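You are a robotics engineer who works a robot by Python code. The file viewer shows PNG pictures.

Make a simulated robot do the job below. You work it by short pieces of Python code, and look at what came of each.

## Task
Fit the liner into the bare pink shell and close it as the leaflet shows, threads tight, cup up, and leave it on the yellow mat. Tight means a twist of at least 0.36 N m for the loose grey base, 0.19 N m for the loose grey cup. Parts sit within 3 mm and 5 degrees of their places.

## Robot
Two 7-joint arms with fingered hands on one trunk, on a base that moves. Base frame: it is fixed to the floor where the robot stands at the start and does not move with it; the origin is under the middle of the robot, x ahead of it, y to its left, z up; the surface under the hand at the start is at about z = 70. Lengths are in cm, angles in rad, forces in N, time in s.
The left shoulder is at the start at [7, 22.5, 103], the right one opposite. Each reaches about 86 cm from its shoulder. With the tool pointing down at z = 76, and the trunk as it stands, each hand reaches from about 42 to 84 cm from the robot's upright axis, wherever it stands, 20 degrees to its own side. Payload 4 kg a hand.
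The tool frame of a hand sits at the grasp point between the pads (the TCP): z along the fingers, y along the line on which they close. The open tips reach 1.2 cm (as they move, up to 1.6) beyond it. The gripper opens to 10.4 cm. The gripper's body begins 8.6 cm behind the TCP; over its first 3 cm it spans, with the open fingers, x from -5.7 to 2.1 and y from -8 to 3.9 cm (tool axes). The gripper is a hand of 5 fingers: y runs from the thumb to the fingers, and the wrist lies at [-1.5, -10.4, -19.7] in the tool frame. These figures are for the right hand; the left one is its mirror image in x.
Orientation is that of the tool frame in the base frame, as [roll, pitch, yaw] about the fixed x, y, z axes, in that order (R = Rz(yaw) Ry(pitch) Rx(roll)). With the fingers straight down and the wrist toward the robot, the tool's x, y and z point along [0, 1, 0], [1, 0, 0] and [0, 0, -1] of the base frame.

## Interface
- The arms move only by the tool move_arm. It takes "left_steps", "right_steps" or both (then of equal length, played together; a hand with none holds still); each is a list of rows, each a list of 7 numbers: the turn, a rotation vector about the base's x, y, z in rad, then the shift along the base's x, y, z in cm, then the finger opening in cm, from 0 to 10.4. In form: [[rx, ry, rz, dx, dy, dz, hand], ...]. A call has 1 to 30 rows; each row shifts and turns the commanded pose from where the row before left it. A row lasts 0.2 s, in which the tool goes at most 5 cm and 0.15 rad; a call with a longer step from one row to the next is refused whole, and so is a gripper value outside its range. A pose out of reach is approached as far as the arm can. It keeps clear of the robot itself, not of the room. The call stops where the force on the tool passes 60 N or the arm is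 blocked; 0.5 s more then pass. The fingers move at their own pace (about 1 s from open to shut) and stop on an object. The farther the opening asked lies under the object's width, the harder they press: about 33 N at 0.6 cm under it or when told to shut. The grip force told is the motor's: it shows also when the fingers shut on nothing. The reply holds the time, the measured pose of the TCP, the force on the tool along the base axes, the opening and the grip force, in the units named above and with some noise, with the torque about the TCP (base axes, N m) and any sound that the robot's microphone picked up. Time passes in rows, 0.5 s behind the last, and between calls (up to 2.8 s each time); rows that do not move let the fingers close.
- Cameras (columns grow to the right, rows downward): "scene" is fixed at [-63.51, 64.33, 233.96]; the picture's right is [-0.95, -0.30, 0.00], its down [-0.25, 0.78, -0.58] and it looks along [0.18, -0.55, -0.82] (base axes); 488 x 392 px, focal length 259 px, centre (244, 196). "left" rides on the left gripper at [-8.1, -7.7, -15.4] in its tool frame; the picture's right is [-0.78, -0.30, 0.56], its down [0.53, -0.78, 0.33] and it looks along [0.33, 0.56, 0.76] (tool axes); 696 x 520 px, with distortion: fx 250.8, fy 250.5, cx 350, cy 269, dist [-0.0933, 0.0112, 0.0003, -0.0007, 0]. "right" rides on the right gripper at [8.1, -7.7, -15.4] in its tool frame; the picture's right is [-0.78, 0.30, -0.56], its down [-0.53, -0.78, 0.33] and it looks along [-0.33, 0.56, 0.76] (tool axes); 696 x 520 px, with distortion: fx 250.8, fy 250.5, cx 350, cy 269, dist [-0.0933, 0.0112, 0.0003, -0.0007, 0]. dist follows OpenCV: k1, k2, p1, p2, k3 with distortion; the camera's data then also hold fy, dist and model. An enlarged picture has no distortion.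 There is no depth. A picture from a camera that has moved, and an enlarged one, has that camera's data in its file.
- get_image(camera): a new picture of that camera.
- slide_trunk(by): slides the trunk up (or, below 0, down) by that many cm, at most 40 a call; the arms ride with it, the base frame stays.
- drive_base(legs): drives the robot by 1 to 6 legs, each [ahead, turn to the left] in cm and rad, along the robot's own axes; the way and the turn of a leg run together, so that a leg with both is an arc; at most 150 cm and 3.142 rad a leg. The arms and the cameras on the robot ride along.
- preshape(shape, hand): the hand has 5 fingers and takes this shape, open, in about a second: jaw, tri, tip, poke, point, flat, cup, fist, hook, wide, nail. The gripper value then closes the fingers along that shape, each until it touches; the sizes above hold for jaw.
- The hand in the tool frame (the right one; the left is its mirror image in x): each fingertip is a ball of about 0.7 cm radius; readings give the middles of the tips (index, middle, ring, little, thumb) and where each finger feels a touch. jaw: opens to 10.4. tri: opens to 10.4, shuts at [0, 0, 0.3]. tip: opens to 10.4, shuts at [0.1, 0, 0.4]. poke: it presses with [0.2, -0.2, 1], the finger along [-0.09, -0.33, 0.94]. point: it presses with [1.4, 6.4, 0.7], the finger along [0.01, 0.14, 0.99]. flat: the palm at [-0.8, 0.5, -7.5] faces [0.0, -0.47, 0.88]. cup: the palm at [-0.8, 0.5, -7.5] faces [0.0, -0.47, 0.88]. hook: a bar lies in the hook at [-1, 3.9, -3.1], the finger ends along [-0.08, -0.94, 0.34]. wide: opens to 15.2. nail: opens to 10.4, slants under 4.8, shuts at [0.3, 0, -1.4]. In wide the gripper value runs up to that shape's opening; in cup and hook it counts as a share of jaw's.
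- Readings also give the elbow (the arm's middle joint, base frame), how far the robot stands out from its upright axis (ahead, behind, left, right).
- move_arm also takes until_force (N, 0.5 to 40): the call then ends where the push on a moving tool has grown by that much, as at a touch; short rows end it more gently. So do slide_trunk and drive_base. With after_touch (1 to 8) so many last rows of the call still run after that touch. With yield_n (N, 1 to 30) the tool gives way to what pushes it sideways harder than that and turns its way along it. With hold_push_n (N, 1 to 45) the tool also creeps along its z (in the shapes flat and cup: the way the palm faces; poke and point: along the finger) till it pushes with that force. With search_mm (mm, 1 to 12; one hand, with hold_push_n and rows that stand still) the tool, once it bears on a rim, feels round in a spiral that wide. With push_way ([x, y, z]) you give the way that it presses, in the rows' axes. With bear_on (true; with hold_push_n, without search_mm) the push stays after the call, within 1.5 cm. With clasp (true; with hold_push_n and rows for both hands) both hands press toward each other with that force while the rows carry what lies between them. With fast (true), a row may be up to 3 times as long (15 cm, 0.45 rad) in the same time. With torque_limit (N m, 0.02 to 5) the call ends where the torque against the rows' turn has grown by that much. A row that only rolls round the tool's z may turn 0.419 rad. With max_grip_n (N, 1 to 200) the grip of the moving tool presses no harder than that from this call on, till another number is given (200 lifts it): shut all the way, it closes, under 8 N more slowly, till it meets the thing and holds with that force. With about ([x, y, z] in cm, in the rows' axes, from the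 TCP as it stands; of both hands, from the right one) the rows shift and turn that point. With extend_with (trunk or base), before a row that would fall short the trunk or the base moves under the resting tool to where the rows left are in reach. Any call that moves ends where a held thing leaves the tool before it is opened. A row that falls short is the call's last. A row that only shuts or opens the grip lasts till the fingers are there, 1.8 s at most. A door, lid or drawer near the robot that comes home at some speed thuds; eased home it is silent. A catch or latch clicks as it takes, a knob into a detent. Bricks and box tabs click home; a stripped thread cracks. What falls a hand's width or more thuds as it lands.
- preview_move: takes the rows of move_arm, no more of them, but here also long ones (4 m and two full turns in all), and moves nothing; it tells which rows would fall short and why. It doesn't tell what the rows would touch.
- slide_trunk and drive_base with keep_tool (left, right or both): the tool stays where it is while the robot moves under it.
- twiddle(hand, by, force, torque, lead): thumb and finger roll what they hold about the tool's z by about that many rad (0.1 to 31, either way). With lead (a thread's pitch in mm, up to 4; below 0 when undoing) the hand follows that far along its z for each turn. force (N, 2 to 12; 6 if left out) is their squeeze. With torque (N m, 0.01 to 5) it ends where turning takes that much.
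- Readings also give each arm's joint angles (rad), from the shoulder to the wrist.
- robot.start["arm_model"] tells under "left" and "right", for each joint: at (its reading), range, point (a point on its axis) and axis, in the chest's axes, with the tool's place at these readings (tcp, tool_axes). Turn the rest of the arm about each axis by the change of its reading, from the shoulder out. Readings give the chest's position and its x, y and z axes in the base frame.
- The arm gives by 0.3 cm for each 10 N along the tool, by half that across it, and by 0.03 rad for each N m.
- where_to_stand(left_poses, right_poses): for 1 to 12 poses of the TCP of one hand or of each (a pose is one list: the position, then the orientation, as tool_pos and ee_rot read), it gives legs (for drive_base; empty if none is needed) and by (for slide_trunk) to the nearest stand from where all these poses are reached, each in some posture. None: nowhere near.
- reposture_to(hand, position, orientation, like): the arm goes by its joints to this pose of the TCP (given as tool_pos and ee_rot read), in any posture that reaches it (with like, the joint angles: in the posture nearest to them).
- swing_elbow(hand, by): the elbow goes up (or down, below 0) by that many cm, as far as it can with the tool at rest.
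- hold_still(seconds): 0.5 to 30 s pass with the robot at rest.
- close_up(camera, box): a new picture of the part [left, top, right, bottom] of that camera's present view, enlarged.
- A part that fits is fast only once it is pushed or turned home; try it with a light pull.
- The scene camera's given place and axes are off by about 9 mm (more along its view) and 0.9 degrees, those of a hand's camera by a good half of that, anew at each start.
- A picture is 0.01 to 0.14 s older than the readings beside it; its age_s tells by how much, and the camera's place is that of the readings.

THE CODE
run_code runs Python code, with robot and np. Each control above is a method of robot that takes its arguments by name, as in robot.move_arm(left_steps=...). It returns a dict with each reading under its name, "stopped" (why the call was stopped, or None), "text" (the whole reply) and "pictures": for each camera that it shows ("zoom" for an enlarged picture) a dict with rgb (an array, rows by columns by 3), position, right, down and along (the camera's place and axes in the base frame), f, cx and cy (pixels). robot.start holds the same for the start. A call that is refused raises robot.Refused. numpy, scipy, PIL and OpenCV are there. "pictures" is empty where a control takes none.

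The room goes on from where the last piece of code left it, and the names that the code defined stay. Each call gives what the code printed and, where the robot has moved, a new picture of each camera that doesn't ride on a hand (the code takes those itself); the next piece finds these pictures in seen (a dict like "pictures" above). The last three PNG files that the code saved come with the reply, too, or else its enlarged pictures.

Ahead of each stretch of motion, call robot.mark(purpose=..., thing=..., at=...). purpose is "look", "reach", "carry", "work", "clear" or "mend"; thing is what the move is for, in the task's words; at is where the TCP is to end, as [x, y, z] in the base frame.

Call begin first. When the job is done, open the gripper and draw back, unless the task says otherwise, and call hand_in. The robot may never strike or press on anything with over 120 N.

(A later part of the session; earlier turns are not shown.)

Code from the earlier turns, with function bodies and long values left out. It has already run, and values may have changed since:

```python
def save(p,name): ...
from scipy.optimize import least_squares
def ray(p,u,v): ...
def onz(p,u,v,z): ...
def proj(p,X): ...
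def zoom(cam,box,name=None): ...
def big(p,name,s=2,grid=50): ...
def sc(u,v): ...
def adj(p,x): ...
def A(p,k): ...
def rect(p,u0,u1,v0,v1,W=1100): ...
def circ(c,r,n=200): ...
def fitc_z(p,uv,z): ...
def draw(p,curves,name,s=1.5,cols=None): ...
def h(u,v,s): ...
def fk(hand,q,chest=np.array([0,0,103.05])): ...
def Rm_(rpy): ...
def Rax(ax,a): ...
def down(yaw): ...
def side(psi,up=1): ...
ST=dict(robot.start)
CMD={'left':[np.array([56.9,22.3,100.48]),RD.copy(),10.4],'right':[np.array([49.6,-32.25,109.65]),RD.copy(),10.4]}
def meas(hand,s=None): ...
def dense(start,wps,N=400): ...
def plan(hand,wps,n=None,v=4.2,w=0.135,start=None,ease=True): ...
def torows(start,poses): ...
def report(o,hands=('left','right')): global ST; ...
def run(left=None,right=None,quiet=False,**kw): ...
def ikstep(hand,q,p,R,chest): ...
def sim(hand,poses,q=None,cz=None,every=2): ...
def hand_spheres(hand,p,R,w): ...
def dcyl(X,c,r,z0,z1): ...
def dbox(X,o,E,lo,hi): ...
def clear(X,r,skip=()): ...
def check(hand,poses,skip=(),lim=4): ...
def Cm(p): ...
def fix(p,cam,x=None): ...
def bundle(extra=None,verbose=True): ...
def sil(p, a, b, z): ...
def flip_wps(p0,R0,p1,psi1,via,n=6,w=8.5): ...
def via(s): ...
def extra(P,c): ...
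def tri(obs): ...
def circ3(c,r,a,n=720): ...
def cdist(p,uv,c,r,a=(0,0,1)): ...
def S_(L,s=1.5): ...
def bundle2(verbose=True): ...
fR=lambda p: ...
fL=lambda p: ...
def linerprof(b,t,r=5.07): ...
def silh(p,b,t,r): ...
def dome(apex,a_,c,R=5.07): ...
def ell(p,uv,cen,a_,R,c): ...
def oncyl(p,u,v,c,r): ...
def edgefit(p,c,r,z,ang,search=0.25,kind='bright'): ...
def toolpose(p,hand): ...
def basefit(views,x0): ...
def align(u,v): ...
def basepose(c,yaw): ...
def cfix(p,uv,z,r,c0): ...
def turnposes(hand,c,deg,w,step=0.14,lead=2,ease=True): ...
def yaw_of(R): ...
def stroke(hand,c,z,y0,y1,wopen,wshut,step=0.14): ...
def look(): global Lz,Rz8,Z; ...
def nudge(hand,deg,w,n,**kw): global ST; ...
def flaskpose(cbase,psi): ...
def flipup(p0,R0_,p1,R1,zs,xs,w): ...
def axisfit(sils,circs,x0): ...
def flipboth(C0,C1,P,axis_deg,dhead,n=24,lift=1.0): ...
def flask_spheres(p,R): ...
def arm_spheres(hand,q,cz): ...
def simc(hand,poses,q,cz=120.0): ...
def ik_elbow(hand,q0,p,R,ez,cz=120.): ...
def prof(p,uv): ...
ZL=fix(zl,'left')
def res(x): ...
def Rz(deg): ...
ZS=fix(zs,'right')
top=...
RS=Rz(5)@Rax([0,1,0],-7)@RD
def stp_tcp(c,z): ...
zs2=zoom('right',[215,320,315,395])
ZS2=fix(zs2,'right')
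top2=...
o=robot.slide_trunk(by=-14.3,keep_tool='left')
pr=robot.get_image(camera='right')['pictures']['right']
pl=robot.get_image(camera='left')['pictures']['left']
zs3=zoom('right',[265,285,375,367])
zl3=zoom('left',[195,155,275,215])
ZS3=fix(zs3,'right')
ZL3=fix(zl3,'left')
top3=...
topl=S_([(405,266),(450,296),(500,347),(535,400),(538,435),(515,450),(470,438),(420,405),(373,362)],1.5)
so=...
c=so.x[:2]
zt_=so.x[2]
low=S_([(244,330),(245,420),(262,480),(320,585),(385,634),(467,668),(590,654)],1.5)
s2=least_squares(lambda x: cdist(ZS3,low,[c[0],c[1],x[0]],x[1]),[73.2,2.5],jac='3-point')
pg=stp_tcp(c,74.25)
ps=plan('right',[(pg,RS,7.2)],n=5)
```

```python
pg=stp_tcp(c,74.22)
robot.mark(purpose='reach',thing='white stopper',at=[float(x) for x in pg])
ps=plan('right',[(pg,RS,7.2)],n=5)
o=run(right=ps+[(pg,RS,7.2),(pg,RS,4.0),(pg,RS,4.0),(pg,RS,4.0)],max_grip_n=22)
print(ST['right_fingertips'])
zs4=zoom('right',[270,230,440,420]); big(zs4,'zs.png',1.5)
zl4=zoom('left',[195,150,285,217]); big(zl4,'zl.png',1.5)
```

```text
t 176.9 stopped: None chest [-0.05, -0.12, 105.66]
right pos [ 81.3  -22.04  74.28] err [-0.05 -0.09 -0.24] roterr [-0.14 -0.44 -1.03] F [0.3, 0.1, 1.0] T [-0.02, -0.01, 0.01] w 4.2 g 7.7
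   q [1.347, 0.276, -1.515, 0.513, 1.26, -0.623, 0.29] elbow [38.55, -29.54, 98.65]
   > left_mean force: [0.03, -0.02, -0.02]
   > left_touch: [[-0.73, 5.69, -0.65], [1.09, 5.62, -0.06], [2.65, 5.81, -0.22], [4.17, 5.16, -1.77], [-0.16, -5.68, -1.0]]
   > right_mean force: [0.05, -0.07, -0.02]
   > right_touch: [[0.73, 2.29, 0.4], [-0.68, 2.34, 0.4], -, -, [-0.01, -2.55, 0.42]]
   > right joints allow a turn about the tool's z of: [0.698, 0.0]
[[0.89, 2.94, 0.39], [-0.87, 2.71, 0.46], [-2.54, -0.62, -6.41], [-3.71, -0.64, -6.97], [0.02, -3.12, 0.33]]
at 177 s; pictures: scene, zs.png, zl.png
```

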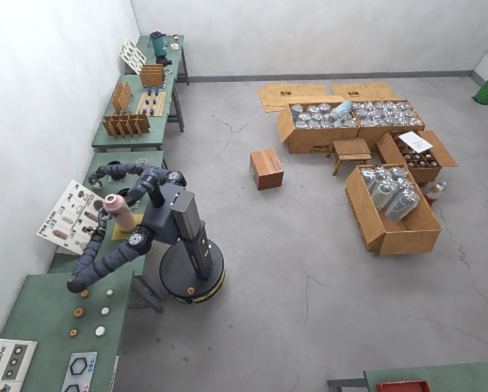

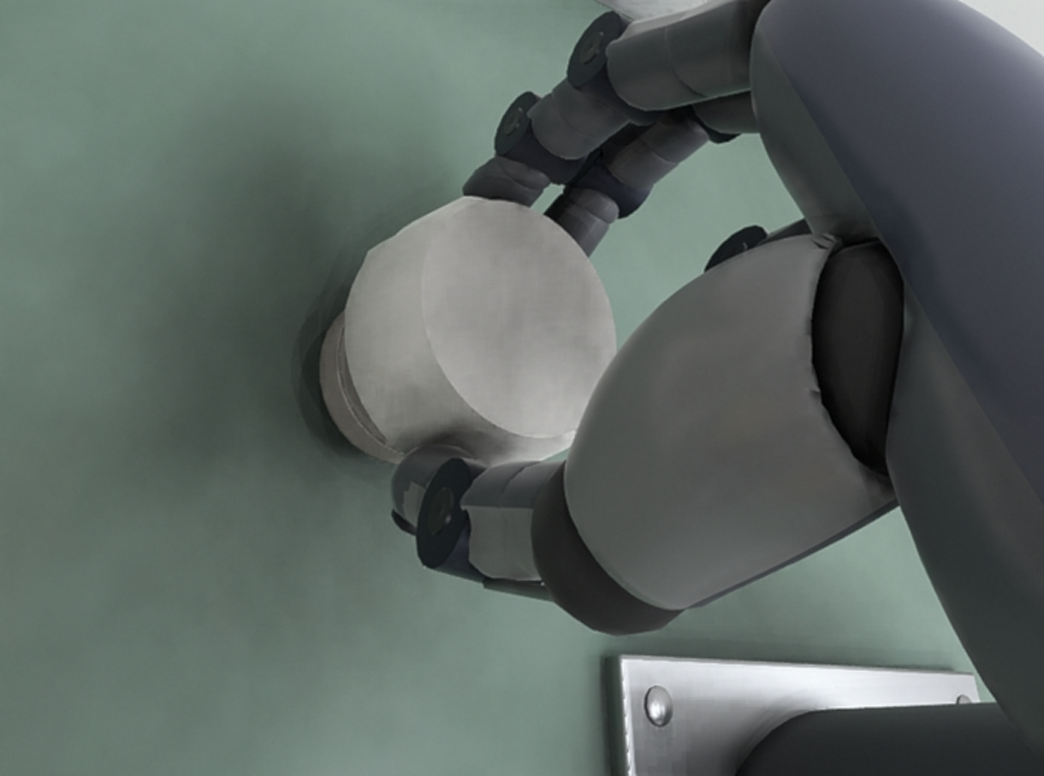

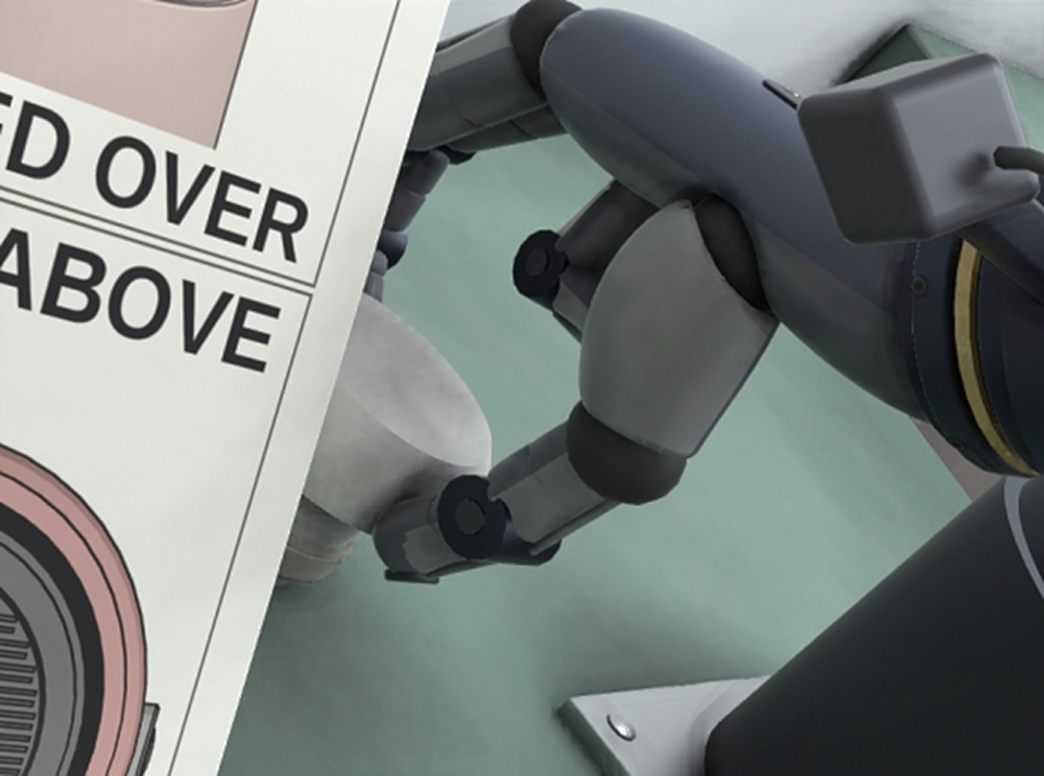

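```python
STP_TCP0=meas('right')
robot.mark(purpose='carry',thing='white stopper',at=[40.3,1.2,106.0])
o=run(right=[(pg,RS,3.5),(pg+np.array([0,0,0.5]),RS,3.5),(pg+np.array([-0.1,0,1.6]),RS,3.5),(pg+np.array([-0.3,0,2.8]),RS,3.5)],max_grip_n=20)
print(ST['right_fingertips'])
if not o['stopped'] and ST['right_grasp_force']>5 and ST['right_width']>3.6:
    o=robot.slide_trunk(by=14.3,keep_tool='left'); CMD['right'][0]=CMD['right'][0]+np.array([0,0,14.3]); report(o)
zs5=zoom('right',[270,230,440,420]); big(zs5,'zs.png',1.5)
zl5=zoom('left',[225,90,375,202]); big(zl5,'zl.png',1.5)
zl6=zoom('left',[340,200,540,400]); big(zl6,'zl6.png',1.5)
```

```text
t 178.1 stopped: None chest [-0.05, -0.13, 105.65]
right pos [ 80.78 -22.    77.21] err [-0.27 -0.05 -0.11] roterr [-0.13 -0.55 -1.03] F [0.0, 0.7, 0.7] T [0.0, -0.01, 0.0] w 3.91 g 20.2
   q [1.393, 0.342, -1.524, 0.646, 1.211, -0.684, 0.379] elbow [38.31, -31.94, 99.91]
   > left_touch: [[-0.64, 5.71, -0.52], [1.1, 5.68, -0.05], [2.76, 5.77, -0.19], [4.24, 5.27, -1.71], [-0.2, -5.76, -1.01]]
   > right_touch: [[0.86, 2.34, 0.38], [-0.74, 2.37, 0.36], -, -, [-0.17, -2.46, 0.37]]
   > right joints allow a turn about the tool's z of: [0.698, -0.175]
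[[0.91, 2.7, 0.45], [-0.87, 2.71, 0.46], [-2.5, -0.56, -6.43], [-3.72, -0.59, -7.04], [0.18, -2.91, 0.41]]
t 180.9 stopped: None chest [0.06, -0.04, 120.19]
left pos [40.95  2.08 94.78] err [-0.03  0.02  0.19] roterr [-0.18 -0.56  0.39] F [0.1, -0.5, 0.0] T [0.15, 0.17, -0.02] w 10.84 g 29.9
   q [1.148, 0.855, -1.962, 1.78, 0.731, 0.695, 1.864] elbow [27.82, 46.28, 110.2]
right pos [ 80.97 -22.06  91.48] err [-0.08 -0.11 -0.14] roterr [-0.14 -0.44 -1.03] F [-1.0, 0.0, 0.8] T [0.01, -0.01, -0.01] w 3.83 g 19.0
   q [1.391, 0.337, -1.538, 0.635, 1.225, -0.675, 0.375] elbow [38.18, -31.65, 114.5]
   > left_touch: [[-0.78, 5.74, -0.57], [1.0, 5.71, -0.06], [2.71, 5.85, -0.09], [4.1, 5.21, -1.76], [-0.23, -5.72, -1.05]]
   > right_touch: [[0.8, 2.28, 0.44], [-0.8, 2.15, 0.42], -, -, [0.04, -2.47, 0.38]]
at 181 s; pictures: scene, zs.png, zl.png, zl6.png
```

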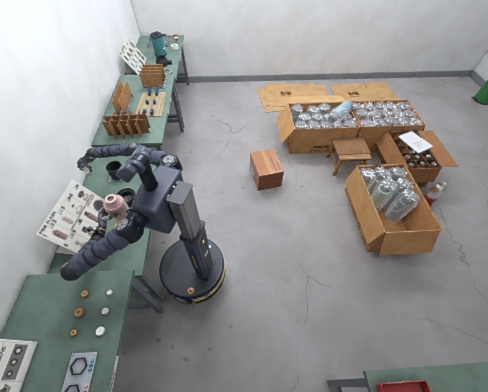

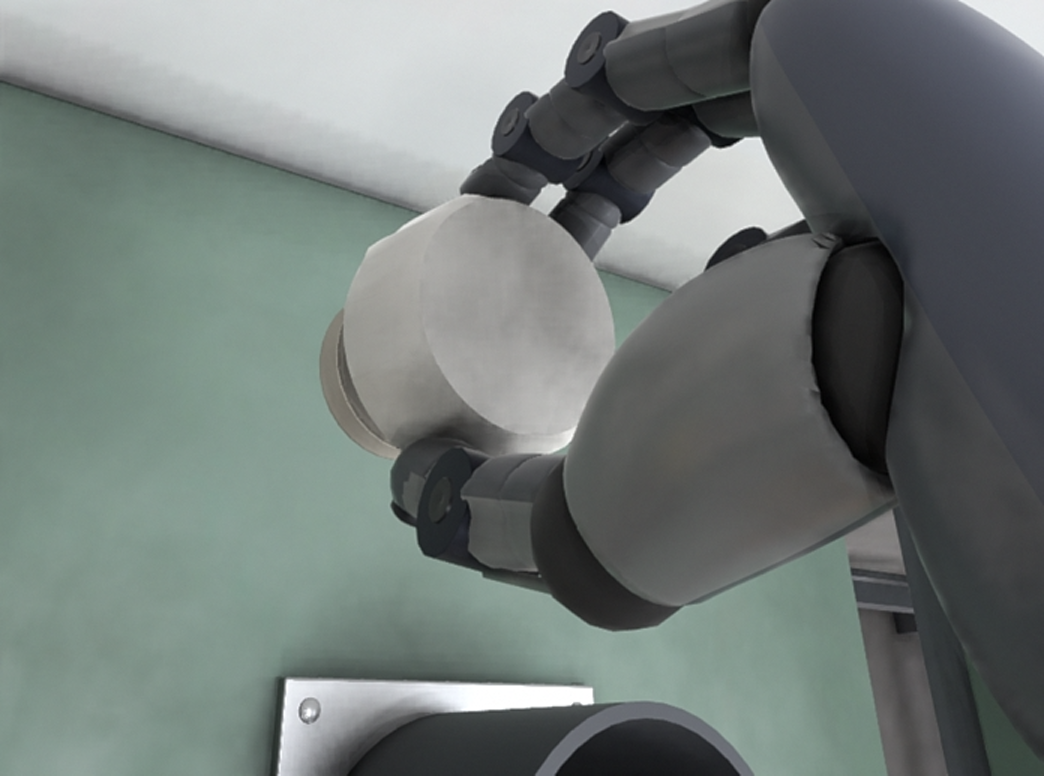

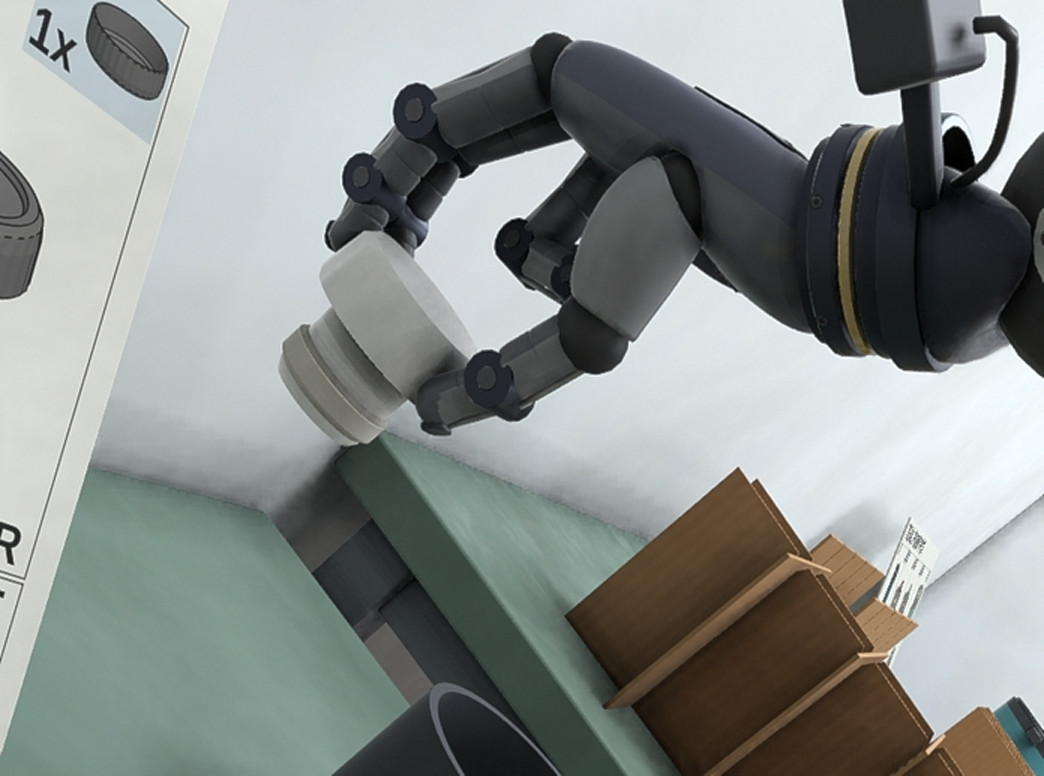

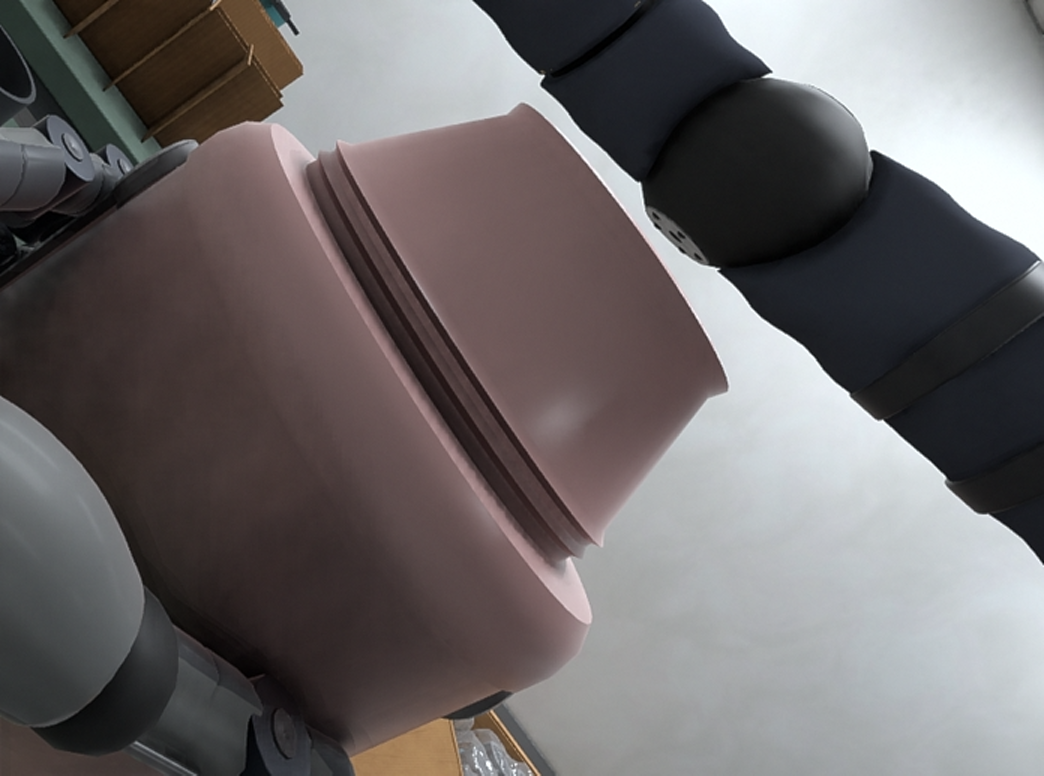

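```python
ZL6=fix(zl6,'left')
rimL=S_([(524,103),(550,122),(585,160),(625,212),(668,275),(702,330),(722,368),(728,388)],1.5)
s_=least_squares(lambda x: cdist(ZL6,rimL,x,3.33),[40.3,1.1,104.2],jac='3-point'); print(s_.x,np.round(s_.fun,2))
# same for the earlier picture for comparison
rimL0=S_([(519,109),(545,128),(580,168),(620,222),(660,280),(695,335),(715,375),(721,395)],1.5)
s0=least_squares(lambda x: cdist(ZL,rimL0,x,3.33),[40.3,1.1,104.2],jac='3-point'); print(s0.x, 'est mouth',np.array([40.74,1.43,104.13])+s_.x-s0.x)
p0,R0s=STP_TCP0
st_t=R0s.T@(np.array([81.4,-22.05,75.12])-p0); sa_t=R0s.T@np.array([0,0,1.]); print(st_t,sa_t)
MO=np.array([40.74,1.43,104.13])+s_.x-s0.x
def stp_pose(top,yaw):
    R=Rz(yaw)@R0s; return np.asarray(top)-R@st_t,R
ph,Rh=stp_pose([MO[0],MO[1],104.15+5.0+1.8],45)
p,R,w=CMD['right']
wps=[(np.array([72,-22,101.]),Rz(8)@R0s,w),(np.array([54,-13,110.5]),Rz(28)@R0s,w),(ph+np.array([2.2,-2.2,1.0]),Rz(42)@R0s,w),(ph,Rh,w)]
ps=plan('right',wps); q=sim('right',ps,every=3); check('right',ps,skip=('stopper',),lim=8)
print(robot.preview_move(right_steps=torows(CMD['right'],ps))['text'])
for z in (2,4,6): sim('right',[(ph-np.array([0,0,z]),Rh,w)],q=q)
```

```text
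[ 40.19   0.28 104.08] [ 0.01 -0.01 -0.02 -0.    0.01  0.01  0.01 -0.  ]
[ 40.43   1.18 104.18] est mouth [ 40.5    0.53 104.03]
[-0.02  0.21 -0.82] [-0.    0.13 -0.99]
0 tcp [ 79.89 -21.97  93.07] q [ 1.41  0.4  -1.54  0.75  1.23 -0.71  0.38] elb [ 37.78 -33.49 115.39] wr [ 67.33 -24.78 111.36] e 0.000
3 tcp [ 71.54 -21.99 101.34] q [ 1.54  0.72 -1.55  1.35  1.17 -0.88  0.55] elb [ 33.03 -42.84 119.55] wr [ 59.26 -26.2  119.55] e 0.000
6 tcp [ 61.78 -18.22 107.79] q [ 1.65  0.89 -1.5   1.76  1.26 -1.01  0.55] elb [ 29.18 -46.91 122.12] wr [ 50.5  -24.65 126.  ] e 0.000
9 tcp [ 51.96 -11.4  110.67] q [ 1.72  0.91 -1.46  2.06  1.31 -1.09  0.65] elb [ 28.54 -47.32 123.62] wr [ 42.12 -19.88 128.89] e 0.000
12 tcp [ 43.36  -2.48 111.11] q [ 1.76  0.74 -1.43  2.25  1.29 -1.13  0.84] elb [ 32.2  -43.27 125.21] wr [ 35.26 -12.63 129.32] e 0.000
14 tcp [ 40.42   0.47 110.11] q [ 1.75  0.66 -1.44  2.3   1.24 -1.13  0.91] elb [ 33.81 -41.12 125.27] wr [ 33.04 -10.22 128.33] e 0.000
right 15 rows; clearance {}
every row is in reach
right fingertips at the last pose, as now bent (base frame): [[41.4, 3.1, 110.0], [42.8, 1.7, 110.0], [41.2, -2.2, 116.6], [42.0, -3.1, 116.9], [38.3, -1.7, 109.4]]
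0 tcp [ 40.42   0.47 108.11] q [ 1.71  0.66 -1.47  2.31  1.17 -1.12  0.93] elb [ 33.96 -41.19 124.11] wr [ 33.04 -10.22 126.33] e 0.000
0 tcp [ 40.42   0.47 106.11] q [ 1.67  0.66 -1.51  2.33  1.1  -1.1   0.95] elb [ 34.08 -41.23 122.93] wr [ 33.04 -10.21 124.33] e 0.000
0 tcp [ 40.42   0.47 104.11] q [ 1.62  0.66 -1.54  2.33  1.03 -1.08  0.97] elb [ 34.15 -41.25 121.72] wr [ 33.04 -10.21 122.33] e 0.000
at 181 s; pictures: scene
```

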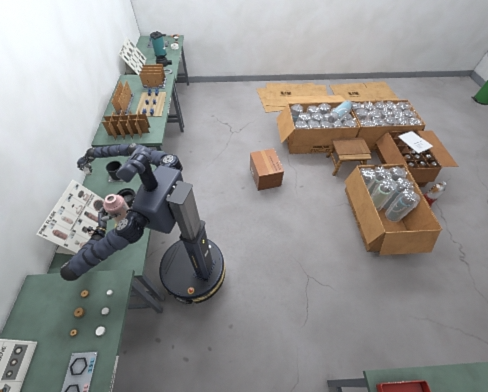

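```python
MO=np.array([40.3,0.9,104.15])
ph,Rh=stp_pose([MO[0],MO[1],104.15+5.0+2.0],45)
wps=[(np.array([72,-22,101.]),Rz(8)@R0s,w),(np.array([54,-13,110.5]),Rz(28)@R0s,w),(ph+np.array([2.2,-2.2,0.8]),Rz(42)@R0s,w),(ph,Rh,w)]
robot.mark(purpose='carry',thing='white stopper',at=[40.3,0.9,105.3])
o=run(right=plan('right',wps))
pr=robot.get_image(camera='right')['pictures']['right']; big(pr,'r.png',1.5)
zs6=zoom('right',[230,240,430,440]); big(zs6,'zs.png',1.5)
zl7=zoom('left',[380,130,640,370]); big(zl7,'zl.png',1.5)
```

```text
t 184.4 stopped: None chest [0.07, -0.03, 120.24]
right pos [ 40.21   0.92 110.32] err [-0.01  0.08  0.01] roterr [-0.07 -0.17 -0.77] F [1.1, -0.3, -0.7] T [0.0, 0.03, -0.02] w 3.84 g 18.2
   q [1.758, 0.637, -1.44, 2.302, 1.229, -1.155, 0.953] elbow [34.3, -40.54, 125.84]
   > left_touch: [[-0.71, 5.7, -0.5], [1.03, 5.71, -0.04], [2.75, 5.82, -0.06], [4.24, 5.2, -1.72], [-0.1, -5.68, -1.07]]
   > right_touch: [[0.87, 2.31, 0.34], [-0.66, 2.38, 0.4], -, -, [0.04, -2.47, 0.42]]
   > right joints allow a turn about the tool's z of: [2.793, -3.665]
at 184 s; pictures: scene, r.png, zs.png, zl.png
```

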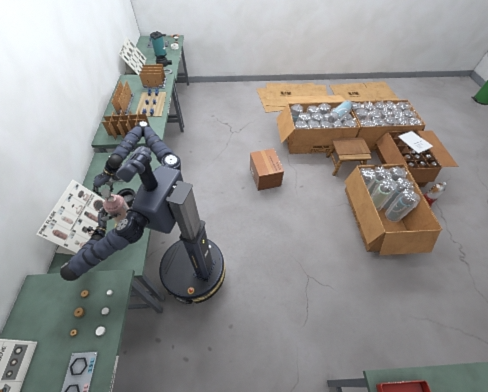

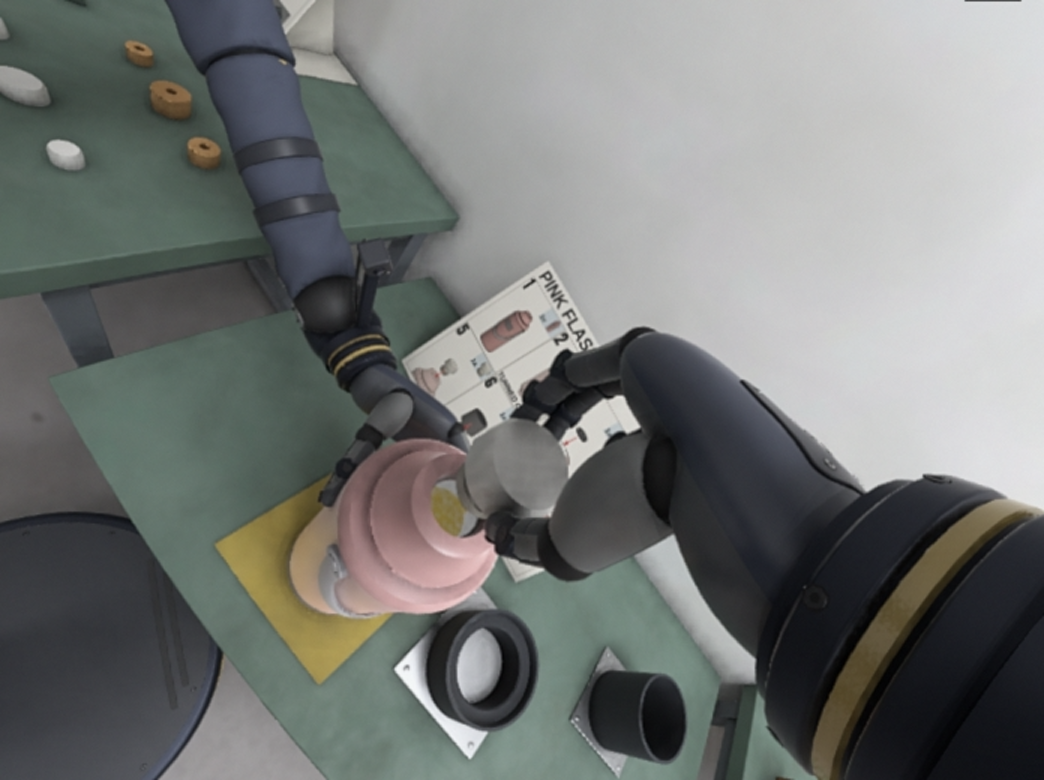

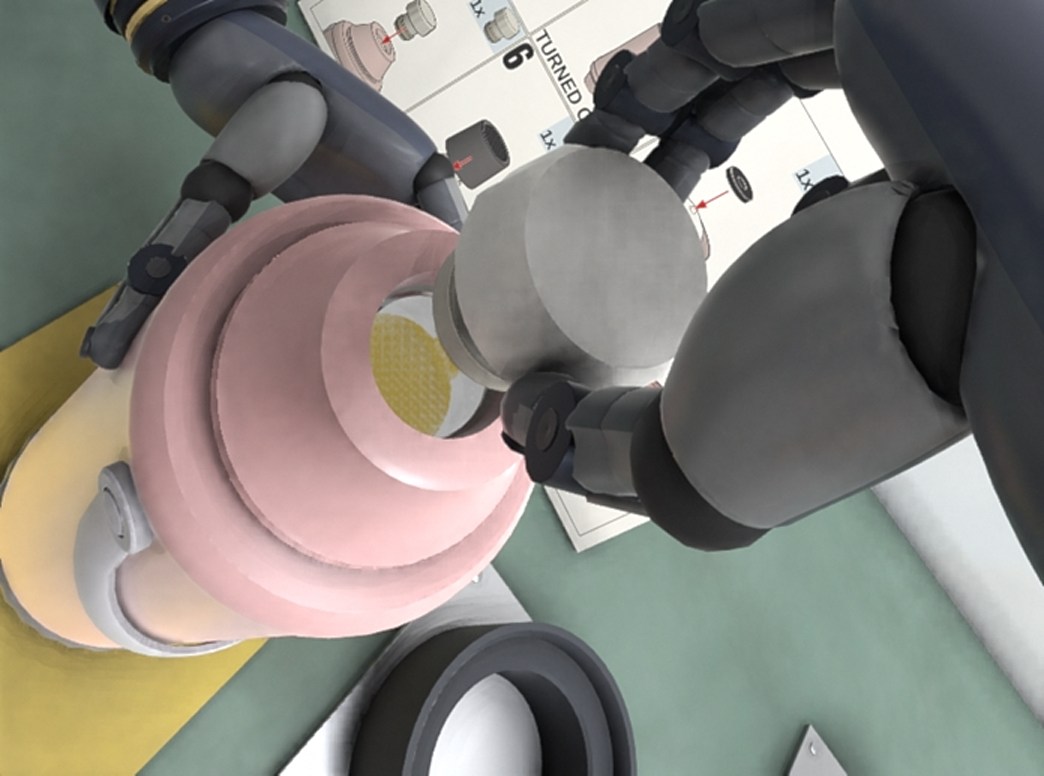

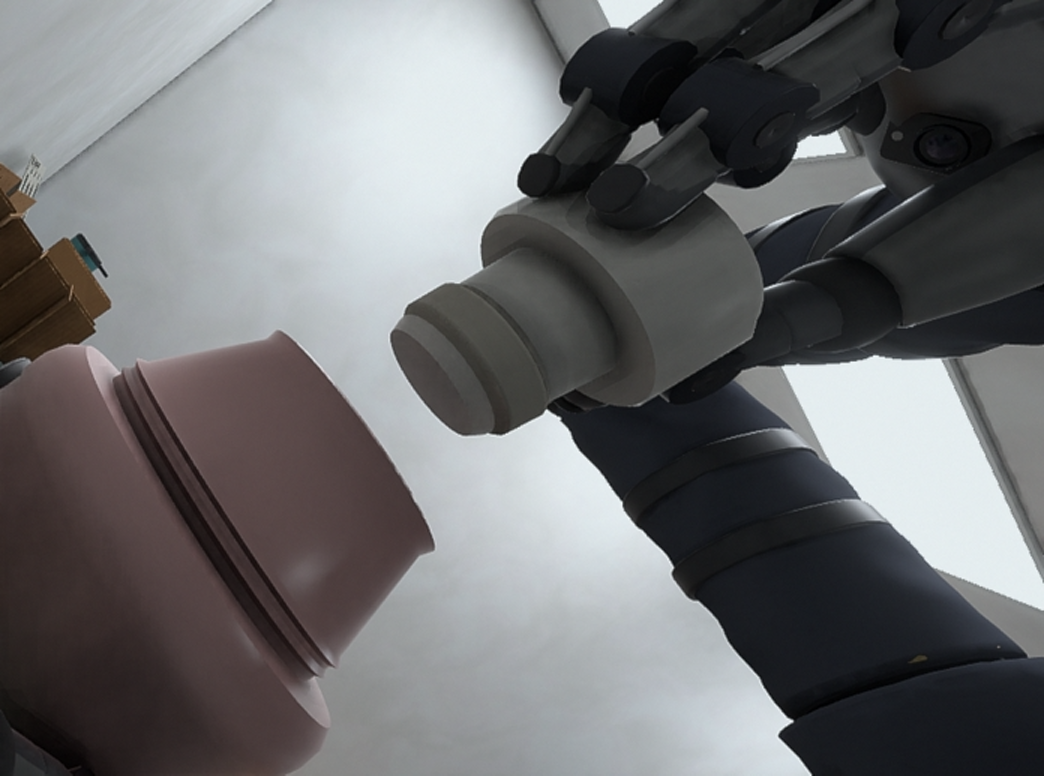

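```python
ZS6=fix(zs6,'right'); ZL7=fix(zl7,'left')
rimR=S_([(322,350),(330,300),(355,262),(400,234),(440,230),(326,400),(350,445),(385,475),(430,490),(480,484),(515,462)],1.5)
holeR=S_([(371,345),(377,312),(400,285),(425,273),(376,385),(398,417),(435,437),(475,433),(498,415)],1.5)
rimL=S_([(279,331),(300,345),(335,385),(370,432),(405,485),(428,525),(434,547)],1.5)
s_=least_squares(lambda x: np.r_[cdist(ZS6,rimR,x[:3],x[3]),cdist(ZL7,rimL,x[:3],x[3])],[40.3,1.1,104.2,3.3],jac='3-point'); print('rim',s_.x,np.round(s_.fun,2))
MO=s_.x[:3]
s1=least_squares(lambda x: cdist(ZS6,holeR,[MO[0],MO[1],x[0]],x[1]),[103.5,2.0],jac='3-point'); print('hole',s1.x,np.round(s1.fun,2))
topR=S_([(526,235),(533,190),(560,155),(600,147),(640,161),(680,200),(703,250),(705,300),(670,360),(640,367),(600,357),(560,323),(535,280)],1.5)
botL=S_([(391,338),(398,329),(420,338),(445,361),(465,392),(472,420),(466,435),(445,428),(418,400),(398,367)],1.5)
headL=S_([(482,255),(487,228),(510,214),(550,222),(595,255),(630,300),(652,350),(654,385),(640,404),(610,404)],1.5)
pm,Rm=meas('right'); print('top by hand',pm+Rm@st_t,Rm@sa_t)
def res(x):
    a=np.array([x[3],x[4],1]); a/=np.linalg.norm(a); T=x[:3]
    return np.r_[cdist(ZS6,topR,T,2.26,a),cdist(ZL7,botL,T-a*x[6],x[5],a),cdist(ZL7,headL,T-a*x[7],2.62,a),0.3*(x[6]-5.02)]
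s2=least_squares(res,[40.3,0.9,111.15,0,0,1.5,5.0,2.0],x_scale=[1,1,1,.1,.1,1,1,1],jac='3-point'); print('stopper',s2.x,np.round(s2.fun,2))
a=np.array([s2.x[3],s2.x[4],1]); print('bottom',s2.x[:3]-a*s2.x[6])
thr=S_([(216,390),(225,330),(255,272),(300,235),(225,450),(255,510),(300,549),(360,568),(420,560)],1.5)
print('thread',fitc_z(ZS6,thr,100.9))
```

```text
rim [ 40.06   0.54 104.06   3.26] [-0.02  0.   -0.03 -0.05 -0.05  0.07  0.07  0.04 -0.01 -0.06 -0.08 -0.12 -0.06 -0.04 -0.02 -0.   -0.    0.06]
hole [104.01   2.06] [-0.03  0.02 -0.01  0.01  0.01  0.    0.    0.   -0.01]
top by hand [ 40.29   0.98 111.16] [-0.  0.  1.]
stopper [ 40.27   0.79 111.08  -0.02  -0.02   1.57   4.86   1.85] [-0.01  0.01  0.03 -0.01 -0.03 -0.03 -0.01 -0.02  0.02 -0.01 -0.02 -0.04 -0.02  0.03  0.04 -0.03 -0.08 -0.06  0.03  0.06 -0.05 -0.07 -0.05  0.04  0.07  0.05
 -0.01 -0.    0.03  0.05  0.04  0.03  0.04 -0.05]
bottom [ 40.39   0.91 106.22]
thread (array([40.03,  0.58]), np.float64(4.642846231832321), np.float64(0.03325699937821105))
at 184 s; pictures: none, as the robot has not moved
```

```python
p,R,w=CMD['right']
p1=p+np.array([-0.28,-0.40,0])
ps=[(p+(p1-p)*0.6+np.array([0,0,-0.5]),R,w),(p1+np.array([0,0,-1.2]),R,w)]+[(p1+np.array([0,0,-z]),R,w) for z in np.arange(1.7,5.3,0.45)]
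robot.mark(purpose='carry',thing='white stopper',at=[float(x) for x in ps[-1][0]])
o=run(right=ps,until_force=9); report(o,['left'])
pm,Rm=meas('right'); print('top by hand',pm+Rm@st_t)
zs7=zoom('right',[230,240,430,440]); big(zs7,'zs.png',1.5)
zl8=zoom('left',[380,170,600,370]); big(zl8,'zl.png',1.5)
```

```text
t 186.5 stopped: stopped in row 7 (right hand): the force on the tool changed by as much as was asked; the commanded pose now lies on the row's line, as far along as the tool got chest [0.06, -0.04, 120.23]
right pos [ 39.83   0.54 107.79] err [-0.11  0.1   2.33] roterr [-0.1  -0.37 -0.88] F [0.4, 0.4, 2.2] T [0.01, 0.06, 0.01] w 3.88 g 20.0
   q [1.698, 0.654, -1.473, 2.34, 1.136, -1.143, 0.979] elbow [34.54, -40.87, 123.87]
   > left_touch: [[-0.73, 5.74, -0.67], [1.07, 5.76, -0.09], [2.69, 5.73, -0.19], [4.22, 5.3, -1.71], [-0.09, -5.71, -1.11]]
   > right_touch: [[0.74, 2.39, 0.38], [-0.68, 2.35, 0.48], -, -, [0.16, -2.52, 0.35]]
   > right joints allow a turn about the tool's z of: [2.618, -3.84]
   > stopped in row 7 (right hand): the force on the tool changed by as much as was asked; the commanded pose now lies on the row's line, as far along as the tool got
t 186.5 stopped: stopped in row 7 (right hand): the force on the tool changed by as much as was asked; the commanded pose now lies on the row's line, as far along as the tool got chest [0.06, -0.04, 120.23]
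left pos [40.94  2.1  94.83] err [-0.04  0.04  0.24] roterr [ 0.05 -0.33  0.33] F [1.1, -0.5, -2.5] T [0.13, 0.07, 0.03] w 10.84 g 30.1
   q [1.15, 0.857, -1.963, 1.785, 0.731, 0.691, 1.866] elbow [27.7, 46.28, 110.18]
   > left_touch: [[-0.73, 5.74, -0.67], [1.07, 5.76, -0.09], [2.69, 5.73, -0.19], [4.22, 5.3, -1.71], [-0.09, -5.71, -1.11]]
   > right_touch: [[0.74, 2.39, 0.38], [-0.68, 2.35, 0.48], -, -, [0.16, -2.52, 0.35]]
   > right joints allow a turn about the tool's z of: [2.618, -3.84]
   > stopped in row 7 (right hand): the force on the tool changed by as much as was asked; the commanded pose now lies on the row's line, as far along as the tool got
top by hand [ 39.9    0.6  108.63]
at 187 s; pictures: scene, zs.png, zl.png
```

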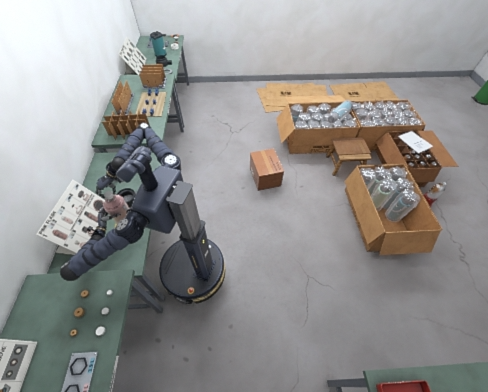

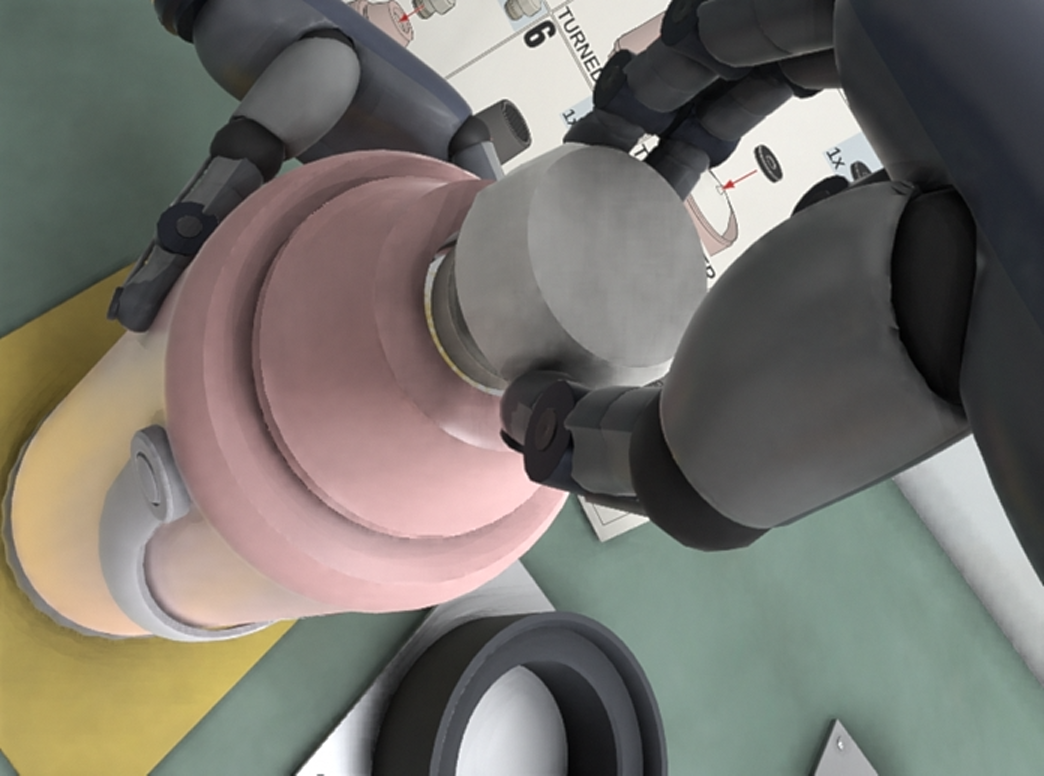

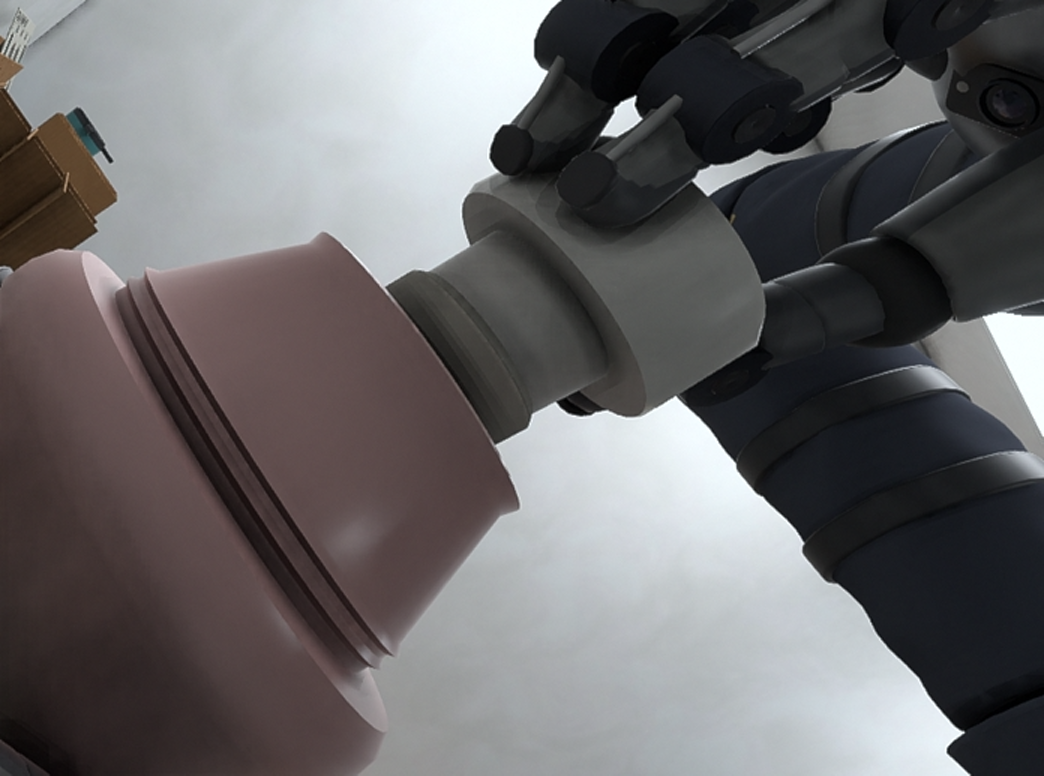

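```python
zs8=zoom('right',[275,290,365,370]); big(zs8,'zs.png',1.5)
zl9=zoom('left',[440,205,555,320]); big(zl9,'zl.png',1.5)
```

```text
at 187 s; pictures: zs.png, zl.png
```

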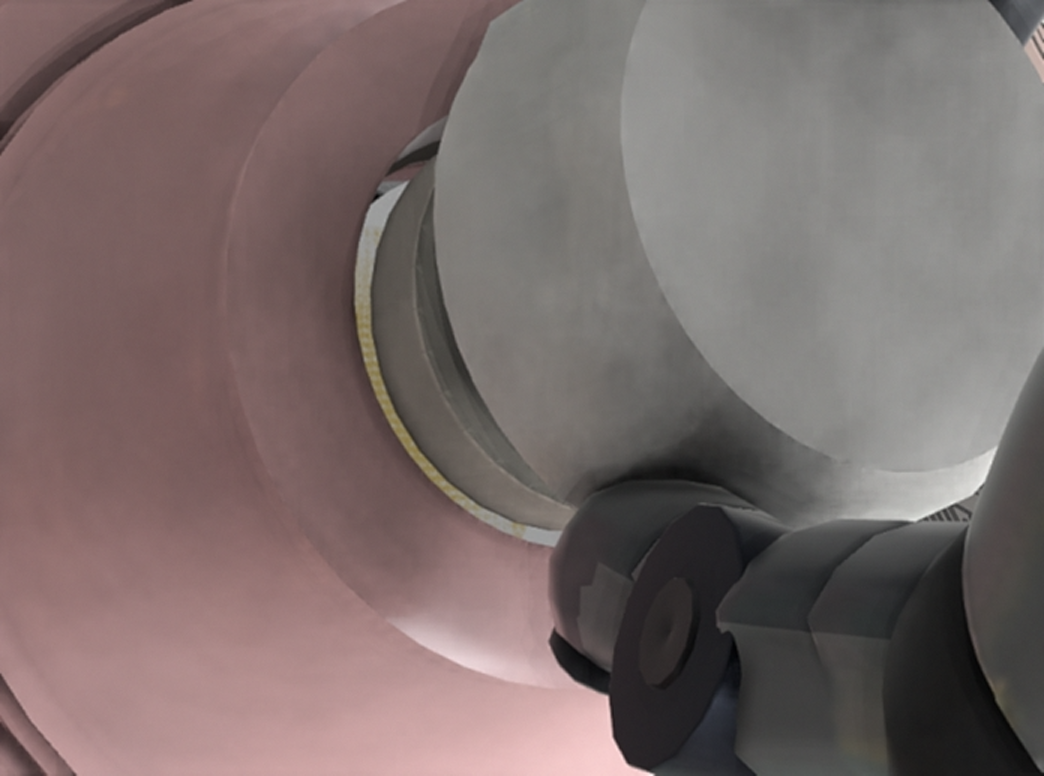

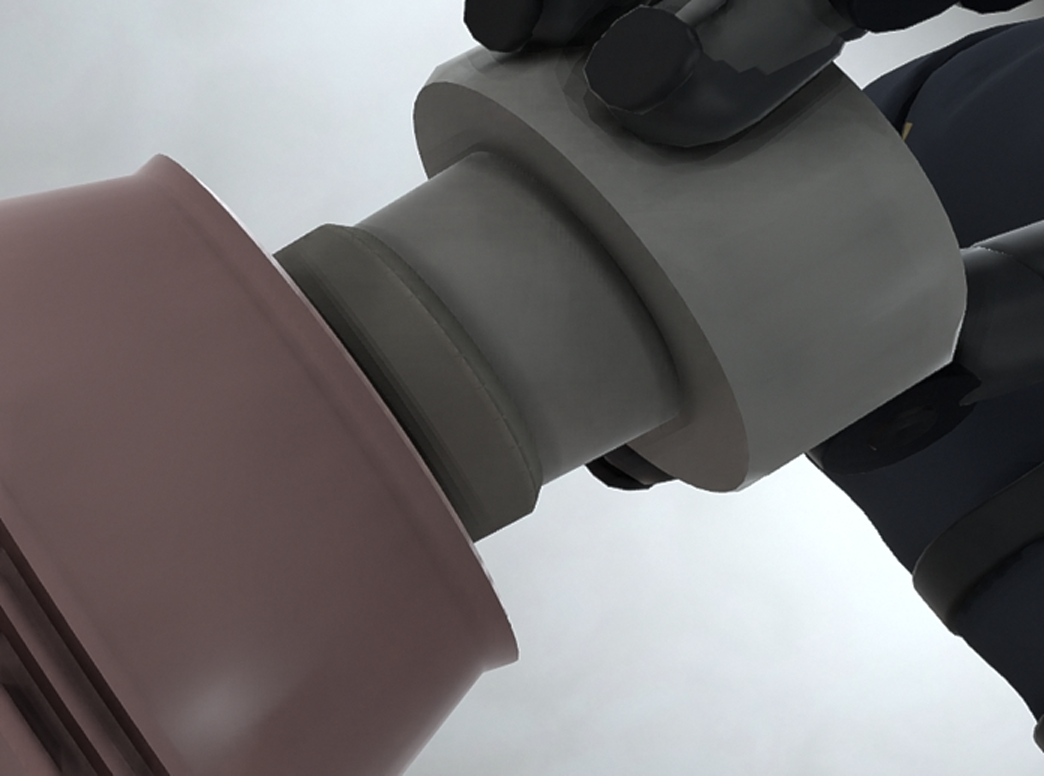

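```python
A=fix(zs8,'right'); B=fix(zl9,'left')
holeA=S_([(445,118),(400,155),(372,200),(357,255),(355,320),(366,375),(395,437),(440,490),(495,528),(550,546)],1.5)
rimA=S_([(330,46),(275,105),(240,180),(226,270),(235,380),(265,470),(320,560),(400,631),(470,670),(545,687)],1.5)
sealloA=S_([(408,183),(385,225),(372,280),(375,335),(392,395),(425,452),(470,497),(520,522),(555,530)],1.5)
sealhiA=S_([(432,190),(418,240),(415,300),(428,360),(455,420),(495,468),(545,500)],1.5)
rimB=S_([(160,154),(190,172),(240,222),(300,288),(360,367),(420,455),(470,535),(503,600),(518,650)],1.5)
sealhiB=S_([(328,223),(355,240),(400,280),(450,340),(495,410),(525,470),(533,510)],1.5)
headB=S_([(414,125),(418,95),(440,82),(490,100),(550,143),(610,205),(670,287),(715,365),(745,440),(746,478),(725,492),(680,479),(630,445),(427,178)],1.5)
def res(x):
    M=x[:3]; d=np.r_[x[3:5],0]; sh=np.array([x[5],0,x[6]]); rr,rh,rs,rhd,z1,z2,z3=x[7:14]; a=np.array([x[14],x[15],1.]); a/=np.linalg.norm(a)
    return np.r_[cdist(A,holeA,M,rh),cdist(A,rimA,M,rr),cdist(A,sealloA,M+d+a*z1,rs,a),cdist(A,sealhiA,M+d+a*z2,rs,a),
      cdist(B,rimB,M+sh,rr),cdist(B,sealhiB,M+sh+d+a*z2,rs,a),cdist(B,headB,M+sh+d+a*z3,rhd,a),0.1*sh[[0,2]],0.3*(M[2]-104.06),0.5*a[:2]]
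so=least_squares(res,[40.06,0.54,104.06,0,0,0,0,3.26,2.06,1.95,2.55,0.05,0.8,2.5,0,0],jac='3-point'); print(so.x); print(np.round(so.fun,2))
J=so.jac; print(np.sqrt(np.diag(np.linalg.inv(J.T@J)))*0.02)
```

```text
[ 39.88   0.61 104.03  -0.21  -0.06   0.19   0.04   3.23   2.06   1.84   2.56   0.27   0.98   2.58  -0.01  -0.02]
[ 0.01  0.    0.   -0.01 -0.    0.01  0.   -0.   -0.01 -0.   -0.03  0.    0.01 -0.    0.01  0.01  0.02 -0.    0.   -0.02  0.01  0.01  0.01 -0.   -0.   -0.01
  0.   -0.01 -0.01 -0.01 -0.02 -0.01 -0.01  0.01  0.02  0.01 -0.01  0.02  0.01 -0.02 -0.02 -0.01 -0.01  0.01  0.02 -0.02  0.02 -0.   -0.01  0.01  0.01 -0.02
  0.    0.01  0.    0.   -0.01 -0.01  0.01  0.02  0.   -0.02 -0.    0.01  0.   -0.01  0.02  0.   -0.01 -0.   -0.01]
[0.04 0.01 0.06 0.02 0.01 0.04 0.05 0.01 0.01 0.01 0.01 0.03 0.01 0.01 0.   0.  ]
at 187 s; pictures: none, as the robot has not moved
```

```python
p,R,w=CMD['right']
p1=p+np.array([0.21,0.05,0])
ps=[(p1,R,w)]+[(p1+np.array([0,0,-z]),R,w) for z in np.arange(0.3,2.75,0.3)]
robot.mark(purpose='work',thing='white stopper into the mouth',at=[float(x) for x in ps[-1][0]])
o=run(right=ps,until_force=14); print(ST['left_wrist_force'])
pm,Rm=meas('right'); print('top by hand',pm+Rm@st_t)
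zs7=zoom('right',[230,240,430,440]); big(zs7,'zs.png',1.5)
zl8=zoom('left',[440,205,555,320]); big(zl8,'zl.png',1.5)
```

```text
t 188.9 stopped: stopped in row 10 (right hand): the force on the tool changed by as much as was asked; the commanded pose now lies on the row's line, as far along as the tool got chest [0.04, -0.04, 120.22]
right pos [ 40.     0.56 106.35] err [-0.04 -0.03  1.26] roterr [0.08 0.   0.06] F [-0.3, 0.3, 3.1] T [-0.04, 0.02, -0.01] w 3.89 g 19.8
   q [1.662, 0.653, -1.491, 2.342, 1.086, -1.134, 0.983] elbow [34.31, -41.13, 122.92]
   > left_touch: [[-0.7, 5.65, -0.6], [1.1, 5.73, -0.07], [2.73, 5.91, -0.12], [4.22, 5.26, -1.55], [-0.02, -5.6, -1.15]]
   > right_touch: [[0.82, 2.42, 0.42], [-0.72, 2.3, 0.41], -, -, [-0.02, -2.57, 0.4]]
   > right joints allow a turn about the tool's z of: [1.92, -3.84]
   > stopped in row 10 (right hand): the force on the tool changed by as much as was asked; the commanded pose now lies on the row's line, as far along as the tool got
[0.0, -0.5, -4.2]
top by hand [ 40.07   0.62 107.19]
at 189 s; pictures: scene, zs.png, zl.png
```

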